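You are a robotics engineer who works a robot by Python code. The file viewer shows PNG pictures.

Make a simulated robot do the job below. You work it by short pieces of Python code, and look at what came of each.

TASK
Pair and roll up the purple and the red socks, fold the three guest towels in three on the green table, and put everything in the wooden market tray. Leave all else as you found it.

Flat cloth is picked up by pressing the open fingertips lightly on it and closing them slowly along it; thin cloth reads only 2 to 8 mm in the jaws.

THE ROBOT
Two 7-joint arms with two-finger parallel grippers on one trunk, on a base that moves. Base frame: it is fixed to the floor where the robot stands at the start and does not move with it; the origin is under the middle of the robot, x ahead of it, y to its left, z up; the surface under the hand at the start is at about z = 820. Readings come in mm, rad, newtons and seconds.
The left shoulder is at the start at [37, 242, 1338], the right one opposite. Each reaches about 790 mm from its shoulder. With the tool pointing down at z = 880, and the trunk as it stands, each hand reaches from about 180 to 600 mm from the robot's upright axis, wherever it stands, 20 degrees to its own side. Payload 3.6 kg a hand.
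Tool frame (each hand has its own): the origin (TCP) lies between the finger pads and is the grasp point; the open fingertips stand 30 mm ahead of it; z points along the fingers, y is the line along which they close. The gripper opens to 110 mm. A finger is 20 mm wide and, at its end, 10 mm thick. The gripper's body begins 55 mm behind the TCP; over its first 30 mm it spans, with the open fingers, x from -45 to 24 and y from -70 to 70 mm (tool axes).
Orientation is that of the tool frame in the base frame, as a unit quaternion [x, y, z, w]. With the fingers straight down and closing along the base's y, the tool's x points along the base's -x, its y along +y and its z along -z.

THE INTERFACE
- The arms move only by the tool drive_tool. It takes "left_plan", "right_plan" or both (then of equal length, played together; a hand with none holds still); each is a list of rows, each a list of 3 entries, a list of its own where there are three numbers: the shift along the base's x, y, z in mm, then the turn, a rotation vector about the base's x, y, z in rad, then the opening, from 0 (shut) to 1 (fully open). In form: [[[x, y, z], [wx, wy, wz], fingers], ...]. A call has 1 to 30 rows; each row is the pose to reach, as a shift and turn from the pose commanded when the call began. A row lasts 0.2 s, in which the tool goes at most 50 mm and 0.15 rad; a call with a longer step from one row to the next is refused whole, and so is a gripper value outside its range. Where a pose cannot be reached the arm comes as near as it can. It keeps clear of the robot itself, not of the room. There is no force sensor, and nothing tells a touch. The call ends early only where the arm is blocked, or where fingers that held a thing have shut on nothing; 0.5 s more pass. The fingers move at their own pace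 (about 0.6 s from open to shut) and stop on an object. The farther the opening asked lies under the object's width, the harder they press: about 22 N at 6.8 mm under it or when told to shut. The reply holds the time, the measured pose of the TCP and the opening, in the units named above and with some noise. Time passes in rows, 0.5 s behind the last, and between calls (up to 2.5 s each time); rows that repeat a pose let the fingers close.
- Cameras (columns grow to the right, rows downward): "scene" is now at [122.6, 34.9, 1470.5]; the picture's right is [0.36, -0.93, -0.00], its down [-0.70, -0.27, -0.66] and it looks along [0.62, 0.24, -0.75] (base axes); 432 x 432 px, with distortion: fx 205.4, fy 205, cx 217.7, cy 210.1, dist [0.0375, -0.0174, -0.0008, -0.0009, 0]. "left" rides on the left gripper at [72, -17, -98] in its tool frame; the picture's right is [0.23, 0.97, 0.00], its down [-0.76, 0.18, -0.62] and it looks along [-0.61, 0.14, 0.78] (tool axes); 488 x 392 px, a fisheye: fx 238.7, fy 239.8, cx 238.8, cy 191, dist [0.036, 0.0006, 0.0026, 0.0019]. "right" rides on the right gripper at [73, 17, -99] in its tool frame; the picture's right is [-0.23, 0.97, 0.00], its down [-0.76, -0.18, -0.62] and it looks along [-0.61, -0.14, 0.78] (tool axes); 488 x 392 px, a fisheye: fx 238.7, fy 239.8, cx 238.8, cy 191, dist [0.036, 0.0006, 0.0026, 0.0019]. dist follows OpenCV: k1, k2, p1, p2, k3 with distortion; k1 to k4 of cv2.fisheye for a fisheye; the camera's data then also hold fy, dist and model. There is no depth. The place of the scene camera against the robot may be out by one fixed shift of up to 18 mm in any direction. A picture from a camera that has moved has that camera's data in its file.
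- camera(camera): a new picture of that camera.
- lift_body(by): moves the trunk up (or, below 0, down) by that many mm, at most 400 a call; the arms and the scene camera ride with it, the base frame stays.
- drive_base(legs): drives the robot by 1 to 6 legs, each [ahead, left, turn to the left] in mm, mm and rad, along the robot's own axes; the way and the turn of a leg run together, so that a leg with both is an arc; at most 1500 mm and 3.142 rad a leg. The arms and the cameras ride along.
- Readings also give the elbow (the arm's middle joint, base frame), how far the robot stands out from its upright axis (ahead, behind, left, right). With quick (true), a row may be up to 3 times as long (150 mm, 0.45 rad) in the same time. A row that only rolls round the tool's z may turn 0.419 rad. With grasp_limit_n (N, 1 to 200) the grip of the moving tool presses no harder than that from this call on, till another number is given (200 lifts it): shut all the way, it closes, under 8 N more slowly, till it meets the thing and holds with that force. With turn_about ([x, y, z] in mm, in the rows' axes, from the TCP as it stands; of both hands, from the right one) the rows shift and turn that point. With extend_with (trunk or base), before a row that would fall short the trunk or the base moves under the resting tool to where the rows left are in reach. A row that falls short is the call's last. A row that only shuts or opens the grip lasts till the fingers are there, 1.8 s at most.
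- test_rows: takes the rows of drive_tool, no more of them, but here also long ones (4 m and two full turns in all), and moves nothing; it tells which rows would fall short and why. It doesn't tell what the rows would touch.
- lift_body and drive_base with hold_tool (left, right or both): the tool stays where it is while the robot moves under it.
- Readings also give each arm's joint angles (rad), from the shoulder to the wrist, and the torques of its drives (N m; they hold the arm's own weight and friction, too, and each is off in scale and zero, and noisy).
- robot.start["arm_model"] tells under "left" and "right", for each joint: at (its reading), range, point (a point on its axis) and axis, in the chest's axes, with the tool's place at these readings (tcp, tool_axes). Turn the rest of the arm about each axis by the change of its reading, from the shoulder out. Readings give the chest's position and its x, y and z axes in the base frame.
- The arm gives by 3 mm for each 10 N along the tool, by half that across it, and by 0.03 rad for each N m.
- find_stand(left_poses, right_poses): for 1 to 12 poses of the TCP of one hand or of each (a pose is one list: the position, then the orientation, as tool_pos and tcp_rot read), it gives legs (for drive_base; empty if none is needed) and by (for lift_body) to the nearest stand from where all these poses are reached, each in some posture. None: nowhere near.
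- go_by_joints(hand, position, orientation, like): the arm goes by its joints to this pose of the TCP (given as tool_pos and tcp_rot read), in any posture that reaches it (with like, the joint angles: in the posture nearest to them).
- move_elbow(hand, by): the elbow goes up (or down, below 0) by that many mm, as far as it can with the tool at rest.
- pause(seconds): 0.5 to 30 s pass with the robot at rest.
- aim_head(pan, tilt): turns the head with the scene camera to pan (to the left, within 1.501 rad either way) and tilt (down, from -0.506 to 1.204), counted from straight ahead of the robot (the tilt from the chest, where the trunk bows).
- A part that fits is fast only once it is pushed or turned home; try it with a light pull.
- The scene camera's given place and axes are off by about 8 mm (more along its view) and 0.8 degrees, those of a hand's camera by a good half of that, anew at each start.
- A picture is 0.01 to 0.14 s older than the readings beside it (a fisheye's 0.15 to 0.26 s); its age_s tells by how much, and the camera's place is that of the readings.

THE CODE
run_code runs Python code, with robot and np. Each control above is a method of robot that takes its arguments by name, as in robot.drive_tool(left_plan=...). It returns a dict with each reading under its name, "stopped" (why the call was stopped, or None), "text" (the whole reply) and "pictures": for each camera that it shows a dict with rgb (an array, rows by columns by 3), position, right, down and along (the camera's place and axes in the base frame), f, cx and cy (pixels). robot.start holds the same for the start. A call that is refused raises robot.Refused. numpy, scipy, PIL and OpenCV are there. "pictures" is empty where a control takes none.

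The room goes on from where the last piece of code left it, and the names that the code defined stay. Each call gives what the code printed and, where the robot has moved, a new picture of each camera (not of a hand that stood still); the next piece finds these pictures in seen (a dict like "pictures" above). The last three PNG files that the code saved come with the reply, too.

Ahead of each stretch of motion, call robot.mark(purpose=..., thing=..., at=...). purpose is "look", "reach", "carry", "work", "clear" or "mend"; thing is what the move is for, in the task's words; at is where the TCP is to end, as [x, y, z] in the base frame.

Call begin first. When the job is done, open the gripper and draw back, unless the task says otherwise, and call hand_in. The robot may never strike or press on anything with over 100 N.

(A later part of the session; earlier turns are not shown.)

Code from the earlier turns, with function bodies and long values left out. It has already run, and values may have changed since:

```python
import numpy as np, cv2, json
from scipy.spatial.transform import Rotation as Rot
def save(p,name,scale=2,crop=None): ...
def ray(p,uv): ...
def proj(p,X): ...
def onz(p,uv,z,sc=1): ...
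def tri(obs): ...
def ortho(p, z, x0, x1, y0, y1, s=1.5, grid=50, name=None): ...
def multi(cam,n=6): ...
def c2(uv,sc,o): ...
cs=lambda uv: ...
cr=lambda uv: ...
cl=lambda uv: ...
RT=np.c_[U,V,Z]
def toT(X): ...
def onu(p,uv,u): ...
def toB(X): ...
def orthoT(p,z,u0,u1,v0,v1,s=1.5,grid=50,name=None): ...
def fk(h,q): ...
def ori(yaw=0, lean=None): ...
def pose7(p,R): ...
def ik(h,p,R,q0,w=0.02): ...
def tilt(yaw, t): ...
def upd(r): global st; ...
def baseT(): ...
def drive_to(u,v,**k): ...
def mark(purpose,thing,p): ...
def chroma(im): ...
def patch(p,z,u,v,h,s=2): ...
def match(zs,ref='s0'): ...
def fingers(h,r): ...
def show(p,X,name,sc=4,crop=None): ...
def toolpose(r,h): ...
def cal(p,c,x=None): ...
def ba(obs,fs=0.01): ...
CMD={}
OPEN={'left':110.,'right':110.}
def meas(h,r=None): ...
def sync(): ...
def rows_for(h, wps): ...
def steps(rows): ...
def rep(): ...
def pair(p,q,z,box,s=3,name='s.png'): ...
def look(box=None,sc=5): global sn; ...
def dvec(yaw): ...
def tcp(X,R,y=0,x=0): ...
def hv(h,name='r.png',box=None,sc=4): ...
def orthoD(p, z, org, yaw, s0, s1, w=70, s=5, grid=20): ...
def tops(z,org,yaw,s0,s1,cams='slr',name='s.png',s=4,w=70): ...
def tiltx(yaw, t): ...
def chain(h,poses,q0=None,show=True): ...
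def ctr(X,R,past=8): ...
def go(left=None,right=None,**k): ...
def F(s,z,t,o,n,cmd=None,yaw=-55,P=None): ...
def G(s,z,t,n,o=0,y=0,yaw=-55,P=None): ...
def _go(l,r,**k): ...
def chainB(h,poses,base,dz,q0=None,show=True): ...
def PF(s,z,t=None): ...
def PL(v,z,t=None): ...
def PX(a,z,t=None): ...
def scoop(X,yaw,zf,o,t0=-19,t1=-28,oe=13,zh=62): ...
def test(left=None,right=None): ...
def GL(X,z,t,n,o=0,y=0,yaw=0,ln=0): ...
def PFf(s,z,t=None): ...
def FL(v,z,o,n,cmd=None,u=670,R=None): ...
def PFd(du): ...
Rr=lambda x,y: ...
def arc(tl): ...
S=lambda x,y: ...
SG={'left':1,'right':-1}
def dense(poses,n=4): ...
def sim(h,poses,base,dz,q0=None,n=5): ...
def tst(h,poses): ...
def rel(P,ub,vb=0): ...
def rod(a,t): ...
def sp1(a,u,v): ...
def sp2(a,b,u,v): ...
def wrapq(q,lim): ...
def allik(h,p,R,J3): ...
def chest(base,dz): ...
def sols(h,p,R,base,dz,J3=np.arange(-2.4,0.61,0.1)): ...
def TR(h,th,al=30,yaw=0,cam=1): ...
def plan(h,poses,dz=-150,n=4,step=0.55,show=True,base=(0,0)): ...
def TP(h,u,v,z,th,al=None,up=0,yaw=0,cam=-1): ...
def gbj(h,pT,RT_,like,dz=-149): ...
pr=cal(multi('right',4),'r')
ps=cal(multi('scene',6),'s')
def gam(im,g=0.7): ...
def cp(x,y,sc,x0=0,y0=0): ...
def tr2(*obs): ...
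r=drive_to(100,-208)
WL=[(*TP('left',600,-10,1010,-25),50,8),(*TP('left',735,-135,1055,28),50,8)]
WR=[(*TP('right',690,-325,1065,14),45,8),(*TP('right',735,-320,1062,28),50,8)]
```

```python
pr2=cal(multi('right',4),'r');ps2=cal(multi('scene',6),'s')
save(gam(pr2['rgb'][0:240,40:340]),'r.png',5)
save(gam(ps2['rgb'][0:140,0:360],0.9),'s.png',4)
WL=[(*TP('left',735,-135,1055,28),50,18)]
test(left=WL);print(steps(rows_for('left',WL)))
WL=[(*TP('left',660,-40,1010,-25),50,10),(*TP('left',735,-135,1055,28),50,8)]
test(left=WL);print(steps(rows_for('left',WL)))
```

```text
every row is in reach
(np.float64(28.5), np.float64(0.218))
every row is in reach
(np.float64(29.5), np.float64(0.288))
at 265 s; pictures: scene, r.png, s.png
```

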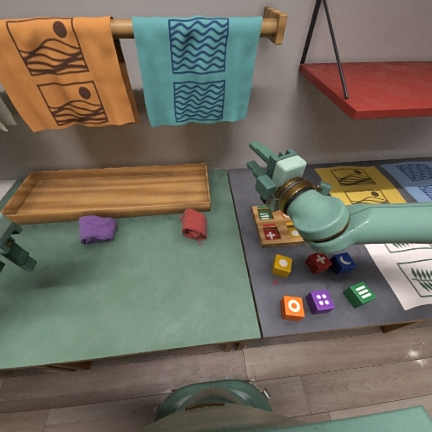

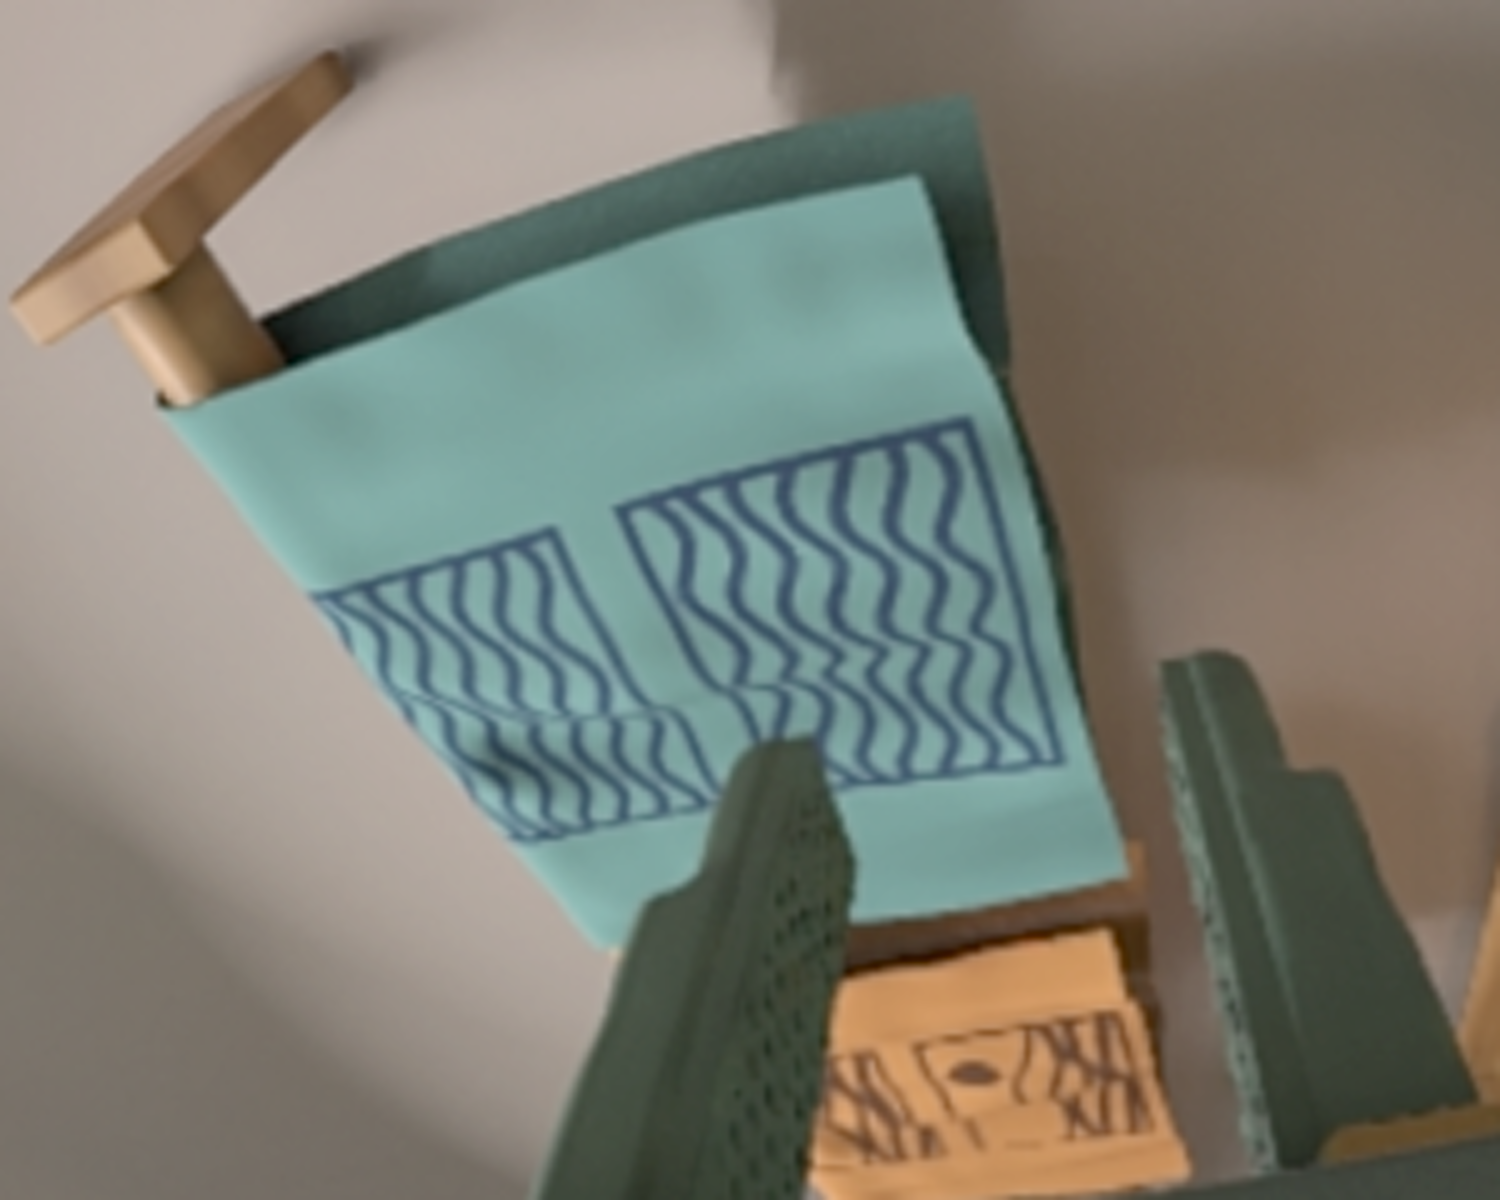

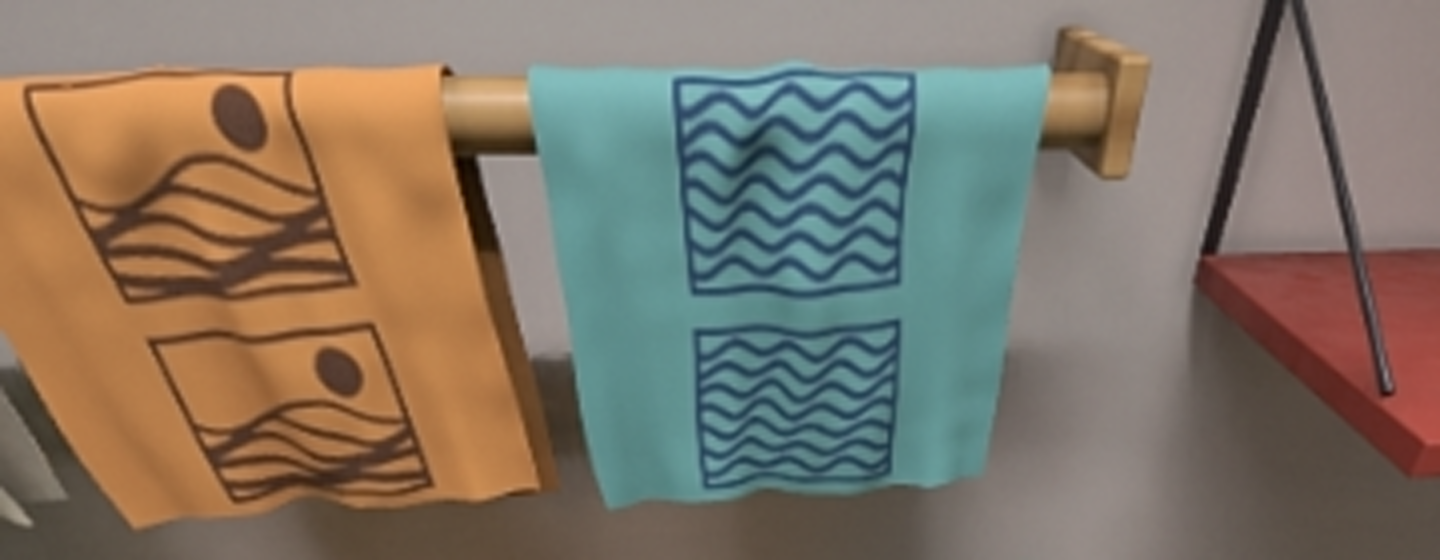

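```python
for nm,a,b in [('teal R',(984,474),(918,177)),('teal L',(608,510),(1130,877)),('print R low',(890,478),(972,420)),('print L low',(705,487),(1063,762)),('print R2 top',(900,322),(615,508))]:
    print(nm,tr2((ps2,cp(*a,4)),(pr2,cp(*b,5,40,0))))
print('R-R teal L',tr2((pr,cp(1135,428,5,20,0)),(pr2,cp(1130,877,5,40,0))),'print L low',tr2((pr,cp(1030,220,5,20,0)),(pr2,cp(1063,762,5,40,0))))
def trap(h,p1,R1,o,n):
    p0,R0=CMD[h];w=Rot.from_matrix(R1@R0.T).as_rotvec();a=max(2,n//7);f=a/2/(n-a)
    at=lambda t:(p0+(p1-p0)*t,Rot.from_rotvec(w*t).as_matrix()@R0)
    return [(*at(f),OPEN[h]+(o-OPEN[h])*a/n,a),(*at(1-f),o,n-2*a),(p1,R1,o,a)]
WL=trap('left',*TP('left',745,-140,1062,28),50,22)
WR=trap('right',*TP('right',745,-322,1068,28),50,22)
print(steps(rows_for('left',WL)))
go(left=WL,right=WR)
```

```text
teal R (array([ 806., -352., 1084.]), [0.7, 0.7])
teal L (array([ 803., -106., 1072.]), [2.8, 2.8])
print R low (array([ 806., -290., 1085.]), [1.6, 1.6])
print L low (array([ 803., -170., 1084.]), [2.4, 2.4])
print R2 top (array([ 806., -293., 1173.]), [0.1, 0.1])
R-R teal L (array([ 805., -106., 1074.]), [0.3, 0.3]) print L low (array([ 808., -167., 1086.]), [0.6, 0.6])
(np.float64(22.2), np.float64(0.164))
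left at [ 720.4 -131.9 1049.2] err [ 0.3 -2.1  0.4] [-0.2  0.1 -0.1] open 48.4 q [ 1.67  0.39 -2.26  1.61 -0.38 -1.7   1.28] elb [ 468.  133. 1154.]
right at [ 720.2 -333.5 1054.3] err [ 0.1 -1.2 -0.5] [-0.1  0.  -0.1] open 50.9 q [ 1.31  0.68 -1.7   1.67 -0.88 -1.23  0.96] elb [ 413. -622. 1079.]
at 271 s; pictures: scene, right, left
```

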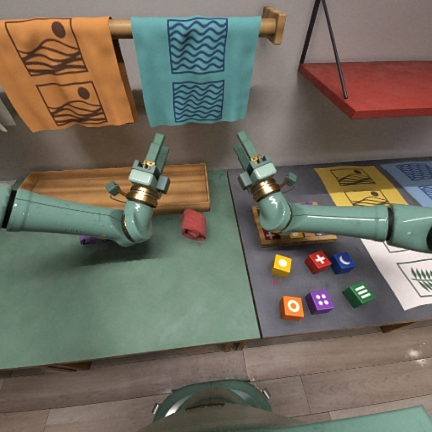

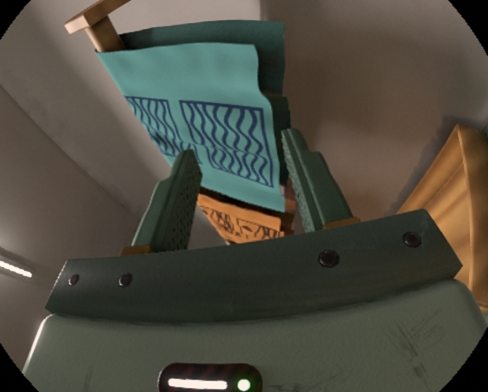

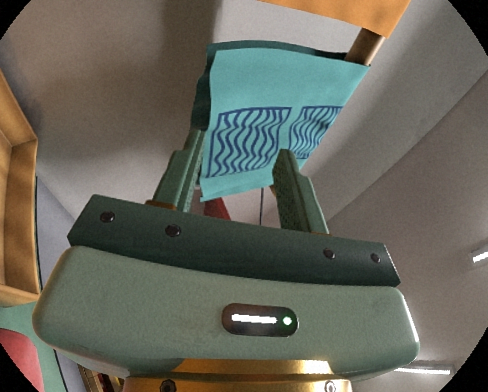

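```python
pr3=cal(multi('right',4),'r');pl3=cal(multi('left',6),'l')
save(gam(pr3['rgb'][0:240,120:360]),'r.png',5)
save(gam(pl3['rgb'][0:240,140:380],0.85),'l.png',5)
```

```text
at 271 s; pictures: r.png, l.png
```

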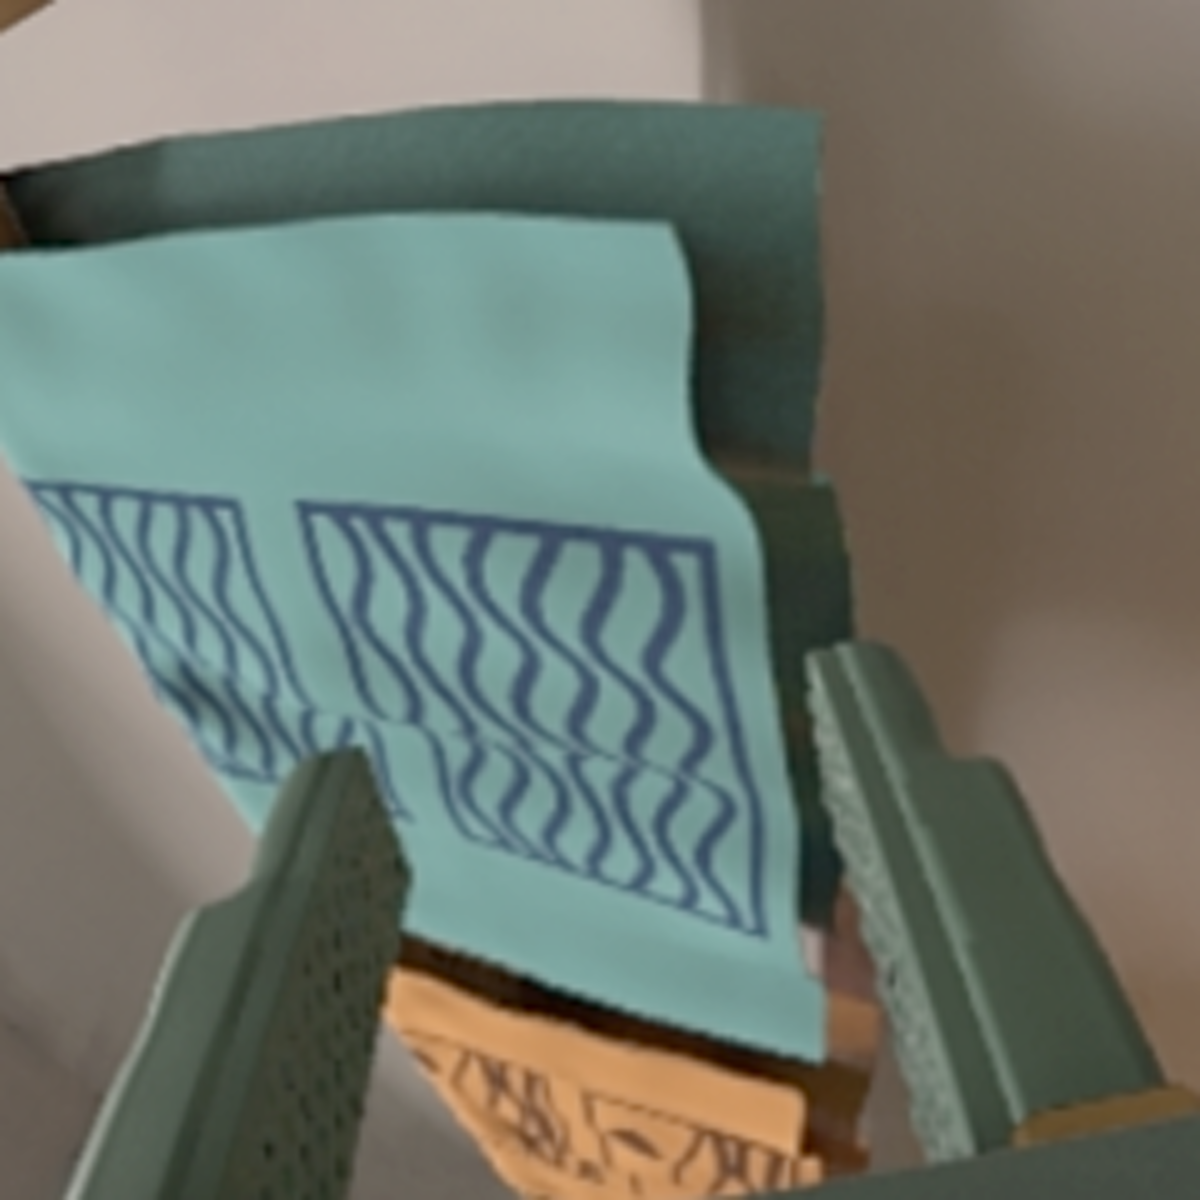

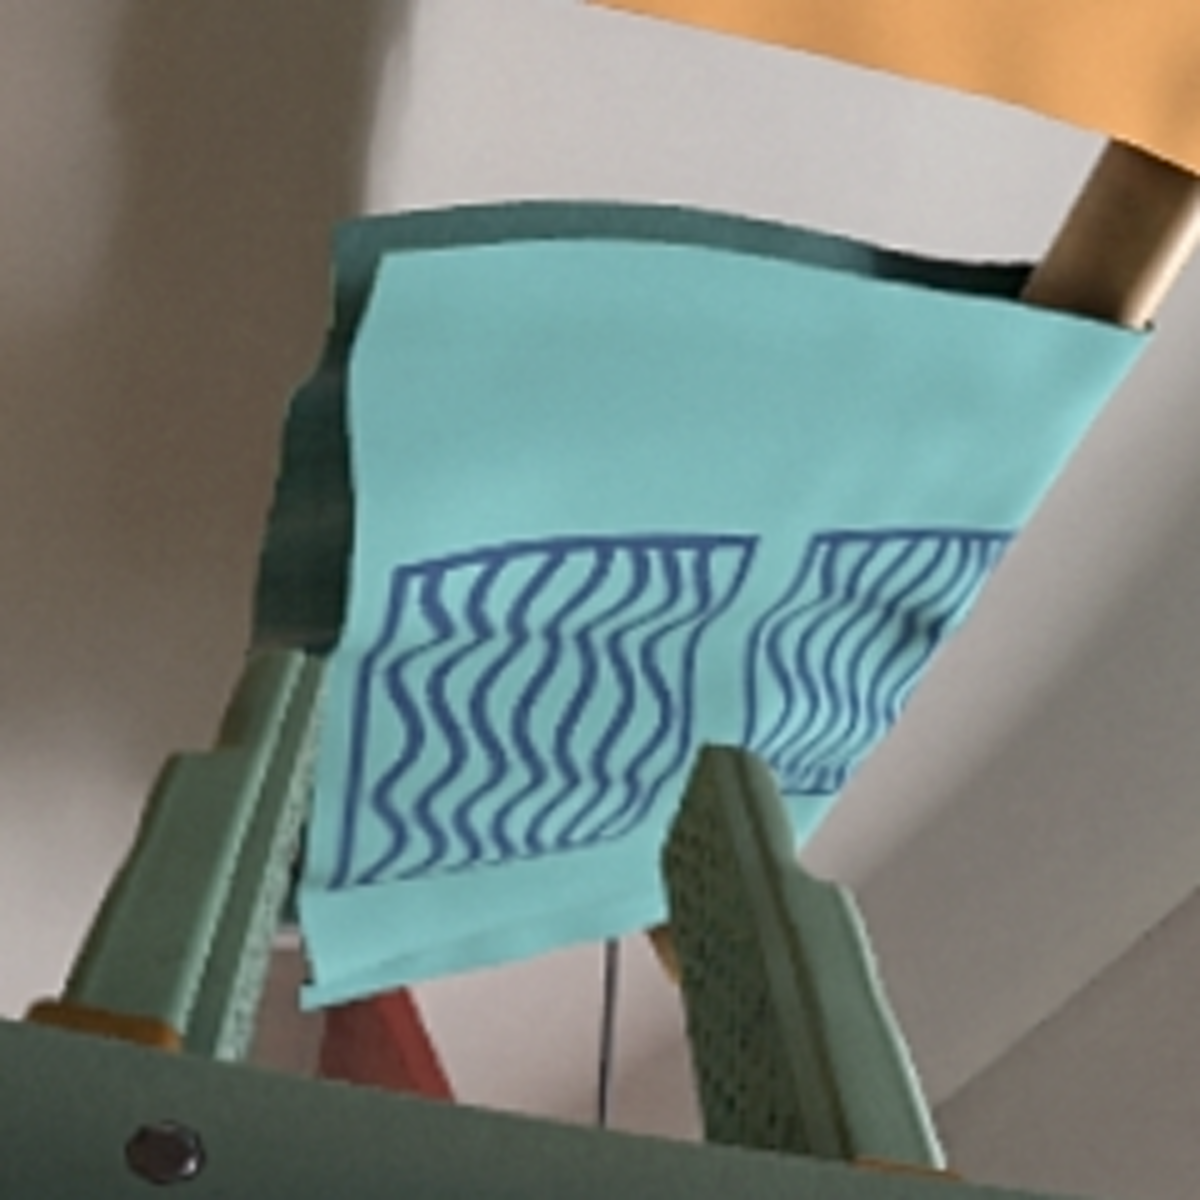

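```python
R3=lambda x,y:(pr3,cp(x,y,5,120,0));L3=lambda x,y:(pl3,cp(x,y,5,140,0));R2=lambda x,y:(pr2,cp(x,y,5,40,0))
print('front R',tr2(R3(670,222),L3(302,1007)),tr2(R3(670,222),(ps2,cp(984,474,4))),tr2(R3(670,222),R2(918,177)))
print('front L',tr2(R3(823,1060),L3(385,254)),tr2(L3(385,254),(ps2,cp(608,510,4))))
print('back R',tr2(R3(823,110),R2(972,95)))
print('back L',tr2(L3(335,220),R3(835,928)))
print('print R low',tr2(R3(713,541),L3(332,887)),'print L low',tr2(R3(767,935),L3(394,570)))
print('top R',tr2(R2(160,402),(ps2,cp(1050,68,4))),'top L',tr2(L3(1152,327),(ps2,cp(530,68,4))))
for px in [(690,350),(700,450),(750,505)]:
    print('hem R',px,toT(onz(pr3,cp(*px,5,120,0),1080)).round(0),onu(ps2,cp(950,485,4),812).round(0))
```

```text
front R (array([ 817., -356., 1077.]), [3.1, 3.1]) (array([ 816., -355., 1080.]), [0.9, 0.9]) (array([ 829., -346., 1086.]), [3.5, 3.5])
front L (array([ 815., -109., 1070.]), [5.3, 5.3]) (array([ 812., -104., 1063.]), [1.6, 1.6])
back R (array([ 861., -351., 1071.]), [3.7, 3.7])
back L (array([ 852., -122., 1076.]), [6.4, 6.4])
print R low (array([ 820., -294., 1082.]), [3.1, 3.1]) print L low (array([ 814., -175., 1081.]), [4.7, 4.7])
top R (array([ 820., -362., 1275.]), [2.9, 2.9]) top L (array([ 827., -116., 1273.]), [2.6, 2.6])
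hem R (690, 350) [[ 814. -336. 1080.]] [ 812. -331. 1075.]
hem R (700, 450) [[ 811. -320. 1080.]] [ 812. -331. 1075.]
hem R (750, 505) [[ 826. -298. 1080.]] [ 812. -331. 1075.]
at 271 s; pictures: none, as the robot has not moved
```

```python
GP={'left':(817,-135,1068+43),'right':(818,-326,1078+43)}
def appr(h,g,o=50):
    p1,R1=TP(h,*g,30,up=o/2);return [(p1-R1[:,2]*32,R1,o,3),(p1,R1,o,3)]
WL,WR=appr('left',GP['left']),appr('right',GP['right'])
print(WL[0][0],CMD['left'][0]);test(left=WL,right=WR)
mark('reach','guest towels',WR[-1][0])
go(left=WL,right=WR)
pr4=cal(multi('right',3),'r');pl4=cal(multi('left',5),'l')
def both(pl,pr,name='r.png',sc=3,bl=(120,0,380,250),br=(110,0,370,250)):
    save(np.hstack([gam(pl['rgb'][bl[1]:bl[3],bl[0]:bl[2]],0.85),gam(pr['rgb'][br[1]:br[3],br[0]:br[2]])]),name,sc)
both(pl4,pr4)
```

```text
[ 779.04454376 -113.79475111 1060.21889366] [ 720.10901987 -129.7393957  1048.7652311 ]
every row is in reach
left at [ 805.6 -126.6 1075.7] err [ 0.5 -1.9  0.4] [0.2 0.1 0. ] open 48.4 q [ 1.64  0.3  -2.17  1.22 -0.55 -1.4   1.35] elb [ 476.  105. 1148.]
right at [ 806.5 -338.3 1084.2] err [ 0.4 -2.  -1.1] [ 0.2 -0.   0. ] open 47.9 q [ 1.41  0.52 -1.7   1.28 -1.   -1.08  1.17] elb [ 445. -579. 1097.]
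at 273 s; pictures: scene, right, left, r.png
```

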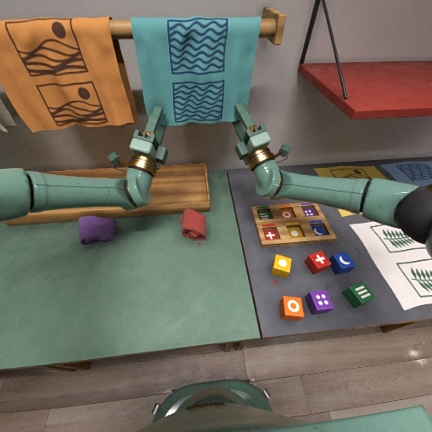

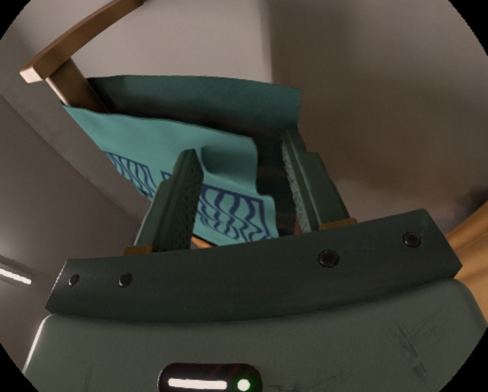

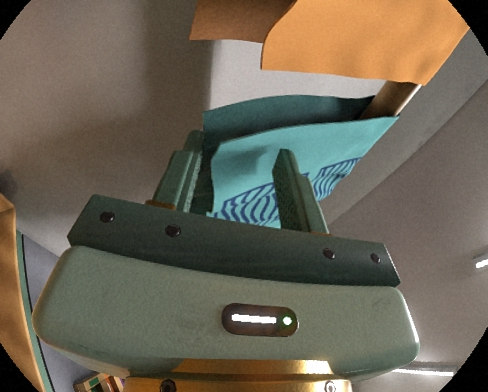

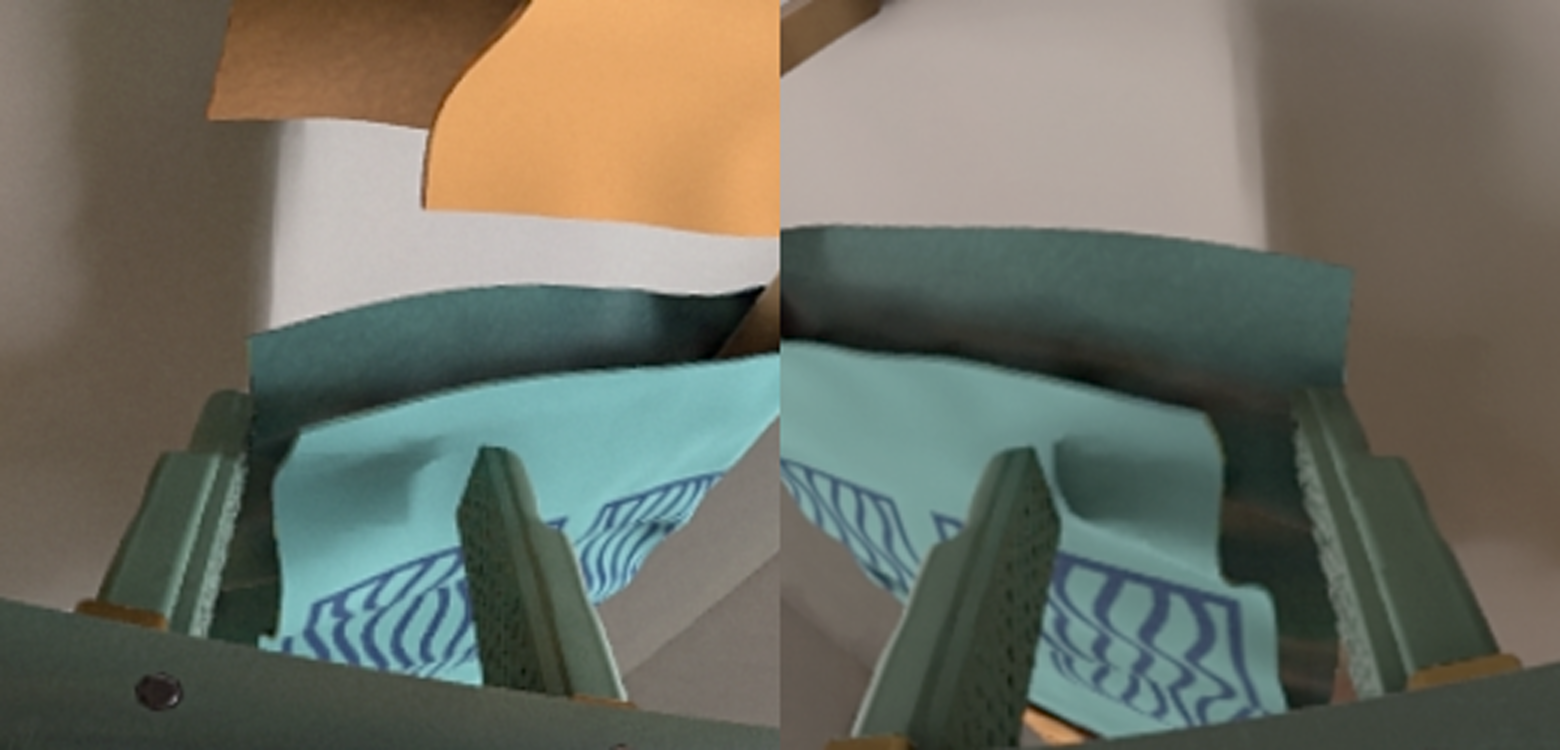

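```python
def intool(h,X):
    p,R=meas(h);return (R.T@(np.array(X)-p)).round(0)
X,e=tr2((pr4,cp(1208-780,412,3,110,0)),R3(670,222));print('R corner',X,e,intool('right',X))
X,e=tr2((pr4,cp(1352-780,270,3,110,0)),R3(823,110));print('R back',X,e,intool('right',X))
X,e=tr2((pl4,cp(300,433,3,120,0)),L3(385,254));print('L corner',X,e,intool('left',X))
X,e=tr2((pl4,cp(250,338,3,120,0)),L3(335,220));print('L back',X,e,intool('left',X))
```

```text
R corner [ 829. -349. 1086.] [0.5, 0.5] [17. 10. 15.]
R back [ 866. -353. 1073.] [0.4, 0.4] [30. 39. 38.]
L corner [ 818. -109. 1065.] [0.3, 0.3] [ 18. -16.  -1.]
L back [ 857. -123. 1071.] [0.3, 0.3] [ 18. -30.  38.]
at 273 s; pictures: none, as the robot has not moved
```

```python
def clos(h,g,th=30,o=50): return [(*TP(h,*g,th,up=o/4),o/2,2),(*TP(h,*g,th,up=3),5,2),(*TP(h,*g,th,up=1),0,1)]
go(left=clos('left',GP['left']),right=clos('right',GP['right']))
pr5=cal(multi('right',3),'r');pl5=cal(multi('left',5),'l');both(pl5,pr5)
```

```text
left at [ 793.2 -126.5 1096.2] err [ 0.1 -1.7  0.2] [-0.1 -0.2  0.1] open 1.9 q [ 1.68  0.35 -2.15  1.33 -0.52 -1.41  1.28] elb [ 474.  119. 1161.]
right at [ 793.2 -337.8 1106. ] err [-0.9 -1.5 -0. ] [ 0.1 -0.  -0.1] open 1.9 q [ 1.45  0.57 -1.7   1.4  -0.92 -1.08  1.08] elb [ 441. -594. 1110.]
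at 276 s; pictures: scene, right, left, r.png
```

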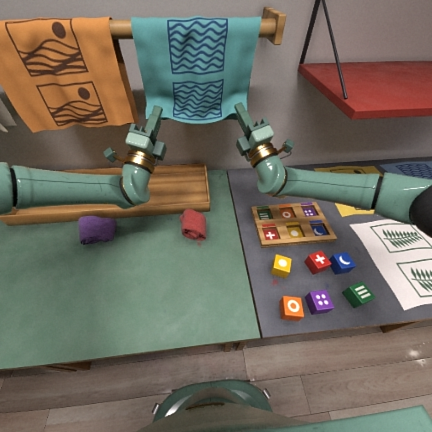

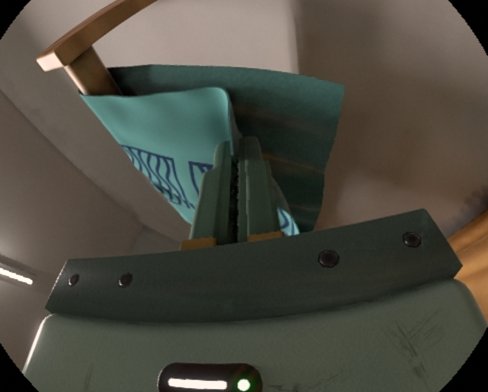

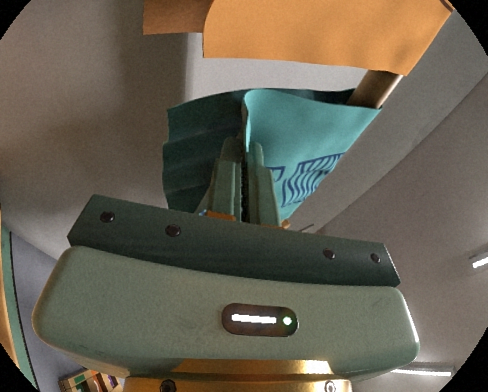

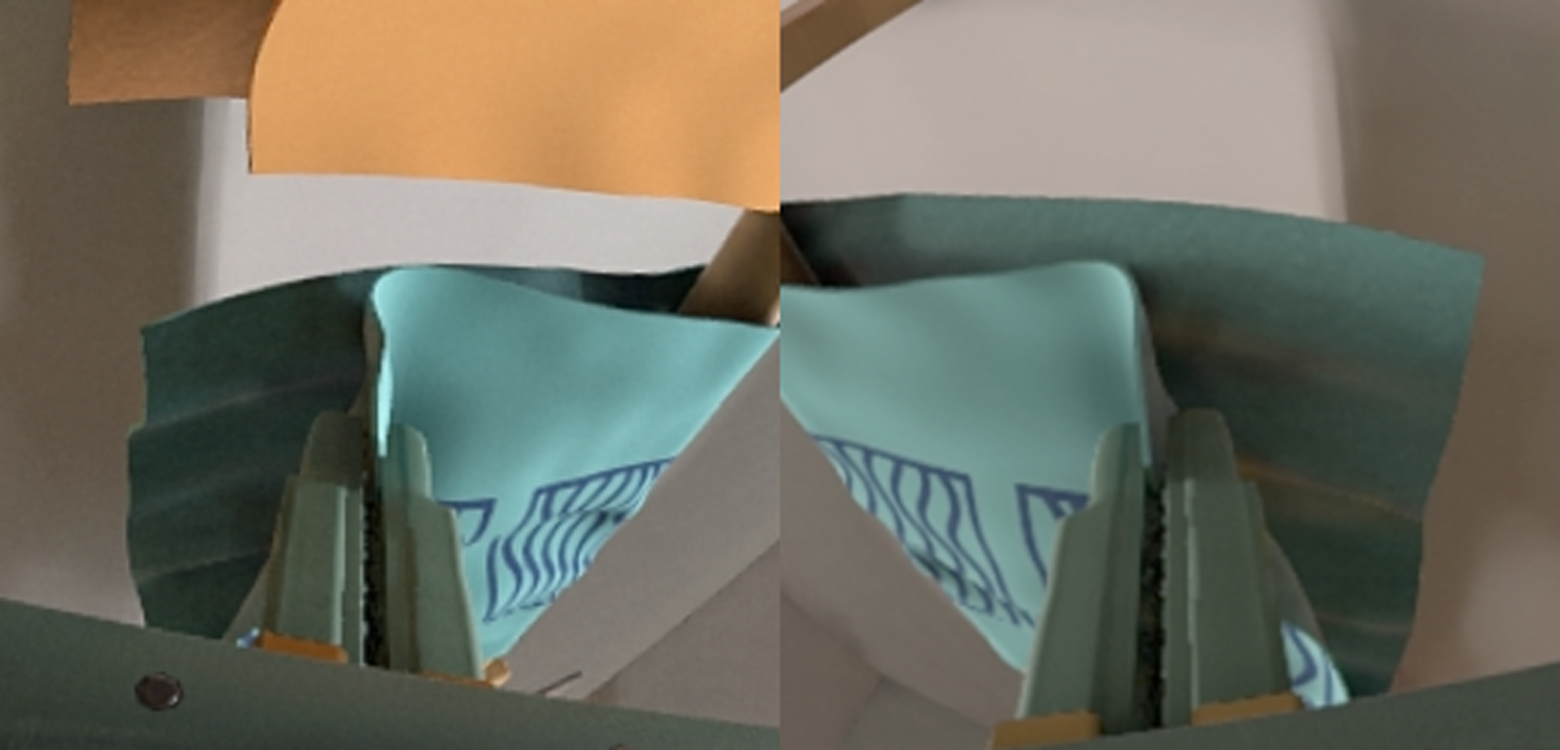

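```python
def ontool(h,p,uv,ax=1,val=0):
    P,R=meas(h);o=R.T@(toT(p['position'])-P);d=R.T@(ray(p,uv)[0]@RT);return (o+d*(val-o[ax])/d[ax]).round(1)
print('R hem end',ontool('right',pr5,cp(1143-780,467,3,110,0),0,10),'tip',ontool('right',pr5,cp(1138-780,422,3,110,0),0,8))
print('L hem end',ontool('left',pl5,cp(383,457,3,120,0),0,10),'tip',ontool('left',pl5,cp(392,424,3,120,0),0,8))
save(np.hstack([gam(pl5['rgb'][80:200,200:290],0.8),gam(pr5['rgb'][80:200,190:280])]),'r.png',8)
look((120,70,290,170),8)
```

```text
R hem end [10.  -1.9 14.7] tip [ 8.  -4.2 36.3]
L hem end [10.   1.1 12.5] tip [ 8.   4.1 31.6]
at 276 s; pictures: r.png, s.png
```

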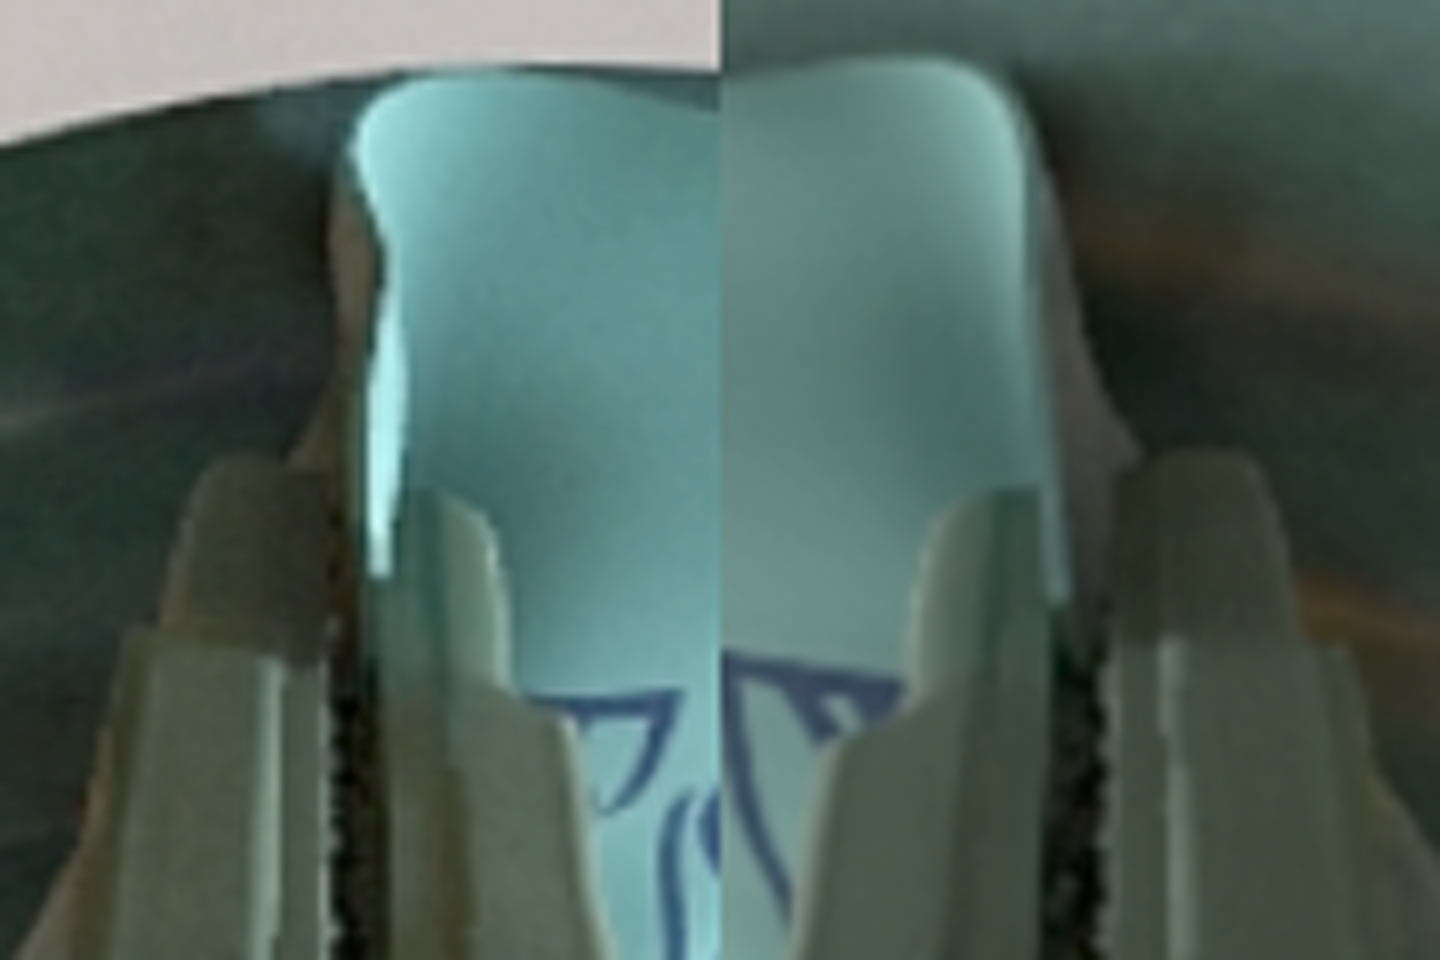

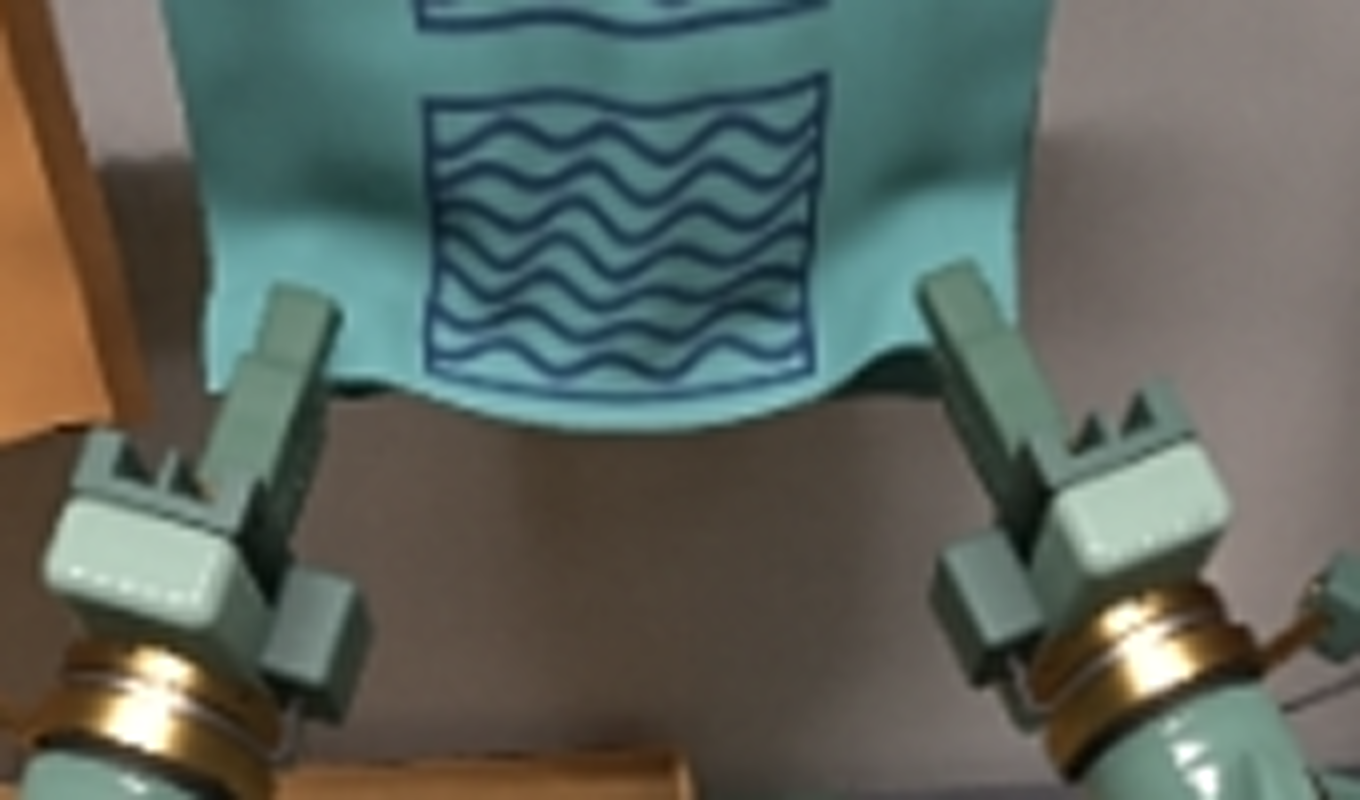

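```python
def two(path,vc,hs,o=0,**k):
    # path rows: (u,z,theta,rows[,dict]) for the fingertips of both hands
    out={}
    for h in SG:
        out[h]=[]
        for w in path:
            e=w[4] if len(w)>4 else {}
            out[h].append((*TP(h,w[0]+e.get('du',{}).get(h,0),e.get('vc',vc)+SG[h]*e.get('hs',hs),w[1]+DZ[h]*e.get('dz',1),w[2],al=e.get('al'),up=e.get('up',0)),e.get('o',o),w[3]))
    return out
DZ={'left':0,'right':0}
W=two([(735,1115,28,3),(650,1170,22,3),(620,1340,10,5),(650,1560,0,6),(660,1645,-4,4)],-230.5,97.5)
test(**W)
mark('carry','guest towels',W['right'][-1][0])
go(**W)
look(None,2)
```

```text
every row is in reach
left at [ 631.7 -123.9 1647.2] err [-0.2 -1.2  0.2] [ 0.1  0.1 -0.2] open 1.9 q [ 2.7   0.3  -1.46  0.98  1.83 -1.23 -0.65] elb [ 340.   99. 1445.]
right at [ 631.5 -339.6 1646.3] err [-0.3 -1.3 -0.7] [-0.  -0.1 -0. ] open 1.9 q [ 2.57  0.38 -1.18  1.04  1.7  -1.4  -0.66] elb [ 363. -542. 1420.]
at 283 s; pictures: scene, right, left, s.png
```

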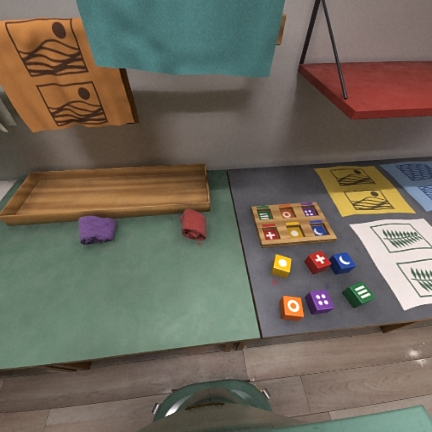

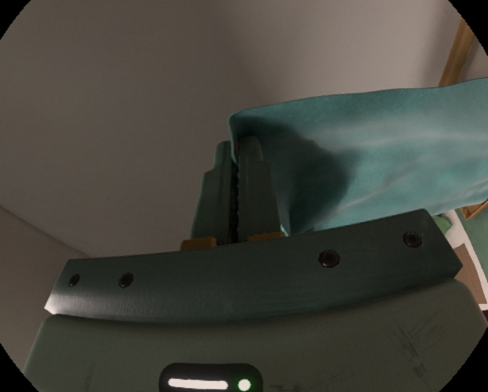

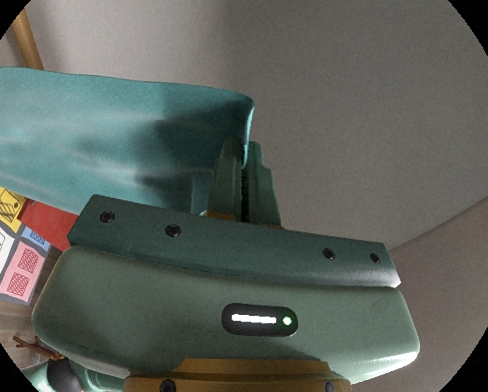

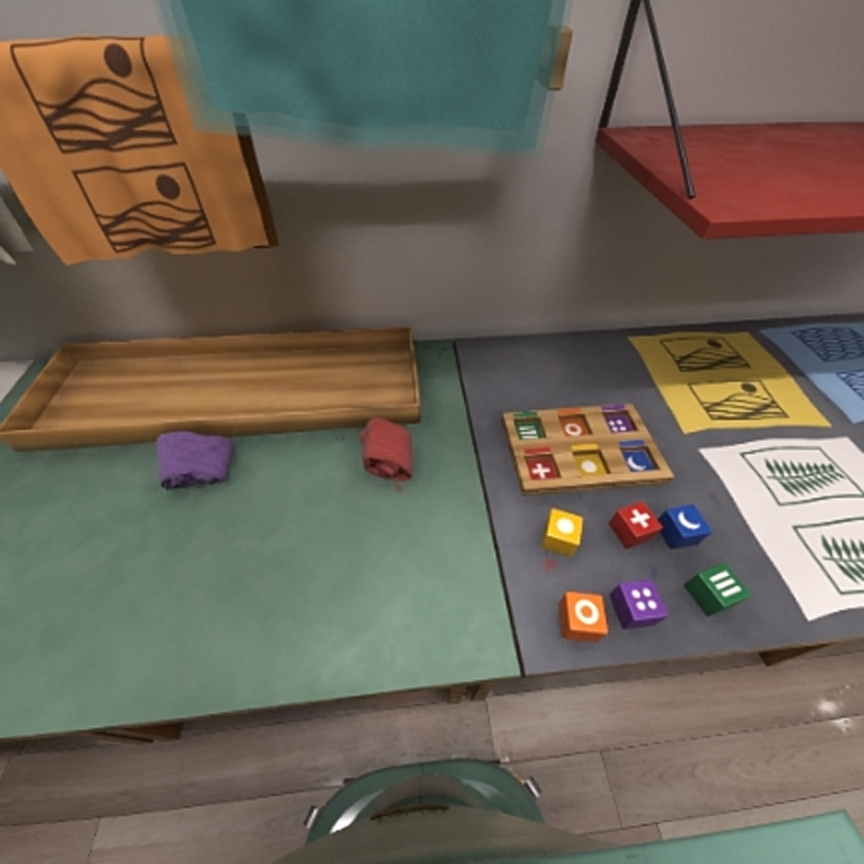

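```python
W=two([(570,1500,-22,5,{'vc':-215}),(470,1290,-48,8,{'vc':-196})],-196,97.5)
test(**W)
mark('carry','guest towels',TP('right',347,-284,1290,-48)[0])
go(**W)
r=drive_to(-25,-201);print(r['stopped'],baseT());sync();rep()
look(None,2)
```

```text
every row is in reach
left at [ 451.1  -89.3 1311.4] err [-0.1 -1.   0.5] [ 0.1 -0.1  0.2] open 1.9 q [ 2.61  0.86 -1.42  2.27  2.36 -1.63  0.35] elb [ 310.  252. 1364.]
right at [ 450.7 -305.  1310.7] err [-0.5 -1.3 -0.2] [-0.  -0.2  0.1] open 1.9 q [ 2.61  0.79 -1.43  2.26  2.33 -1.61  0.4 ] elb [ 322. -651. 1376.]
None (array([ -27.7, -195.6]), 0.0059)
left at [ 323.   -78.5 1311.2] err [0. 0. 0.] [0. 0. 0.] open 1.9 q [ 2.61  0.86 -1.42  2.27  2.36 -1.63  0.35] elb [ 182.  263. 1364.]
right at [ 323.3 -294.3 1311.1] err [0. 0. 0.] [0. 0. 0.] open 1.9 q [ 2.61  0.79 -1.43  2.25  2.34 -1.61  0.39] elb [ 193. -640. 1376.]
at 293 s; pictures: scene, right, left, s.png
```

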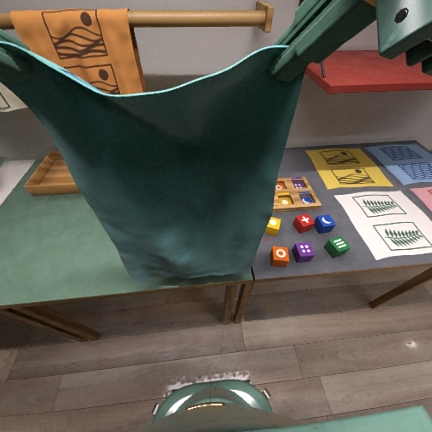

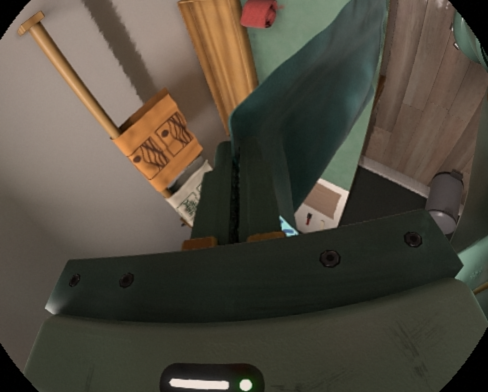

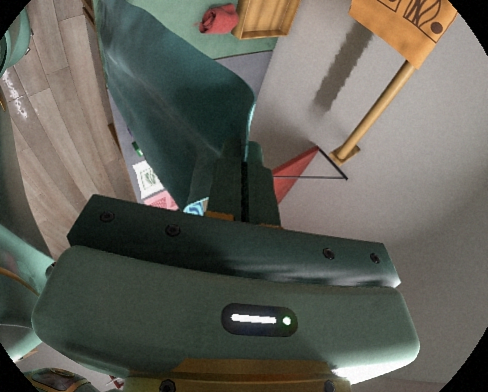

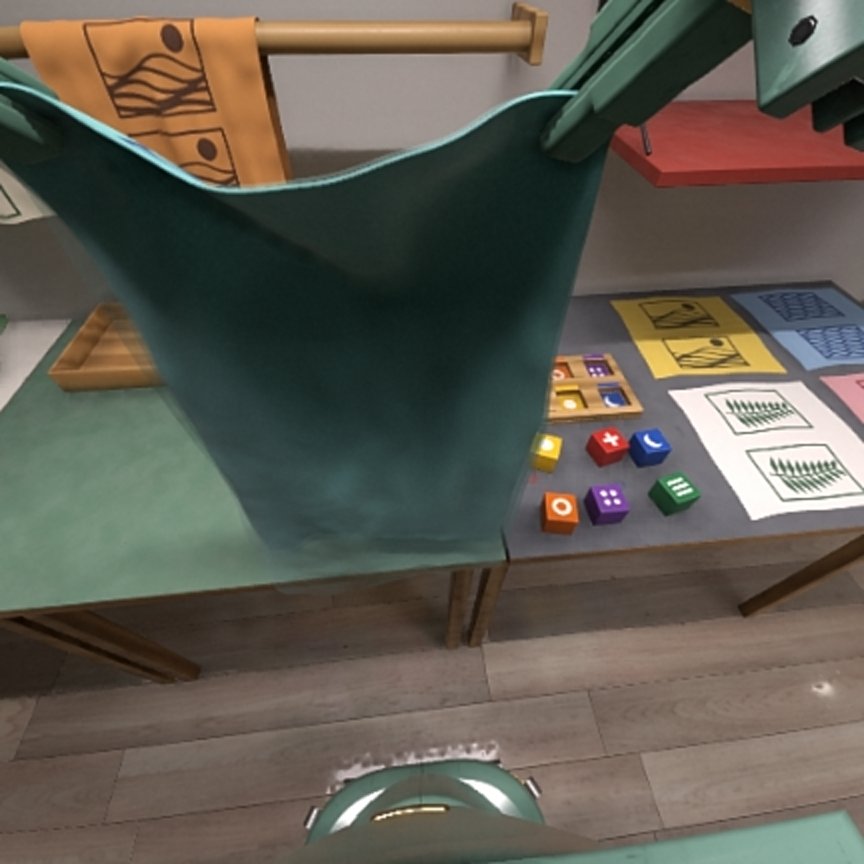

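```python
ps=cal(multi('scene',1),'s');pr=cal(multi('right',1),'r');pl=cal(multi('left',2),'l')
ps_=multi('scene',1)
print(np.abs(ps['rgb'].astype(float)-ps_['rgb'])[250:300,130:260].mean())
save(gam(ps['rgb'][220:330,90:290]),'s.png',6)
save(np.hstack([gam(pl['rgb'][0:200,40:290],0.8),gam(pr['rgb'][0:200,200:450])]),'r.png',3)
```

```text
1.4643589743589744
at 294 s; pictures: s.png, r.png
```

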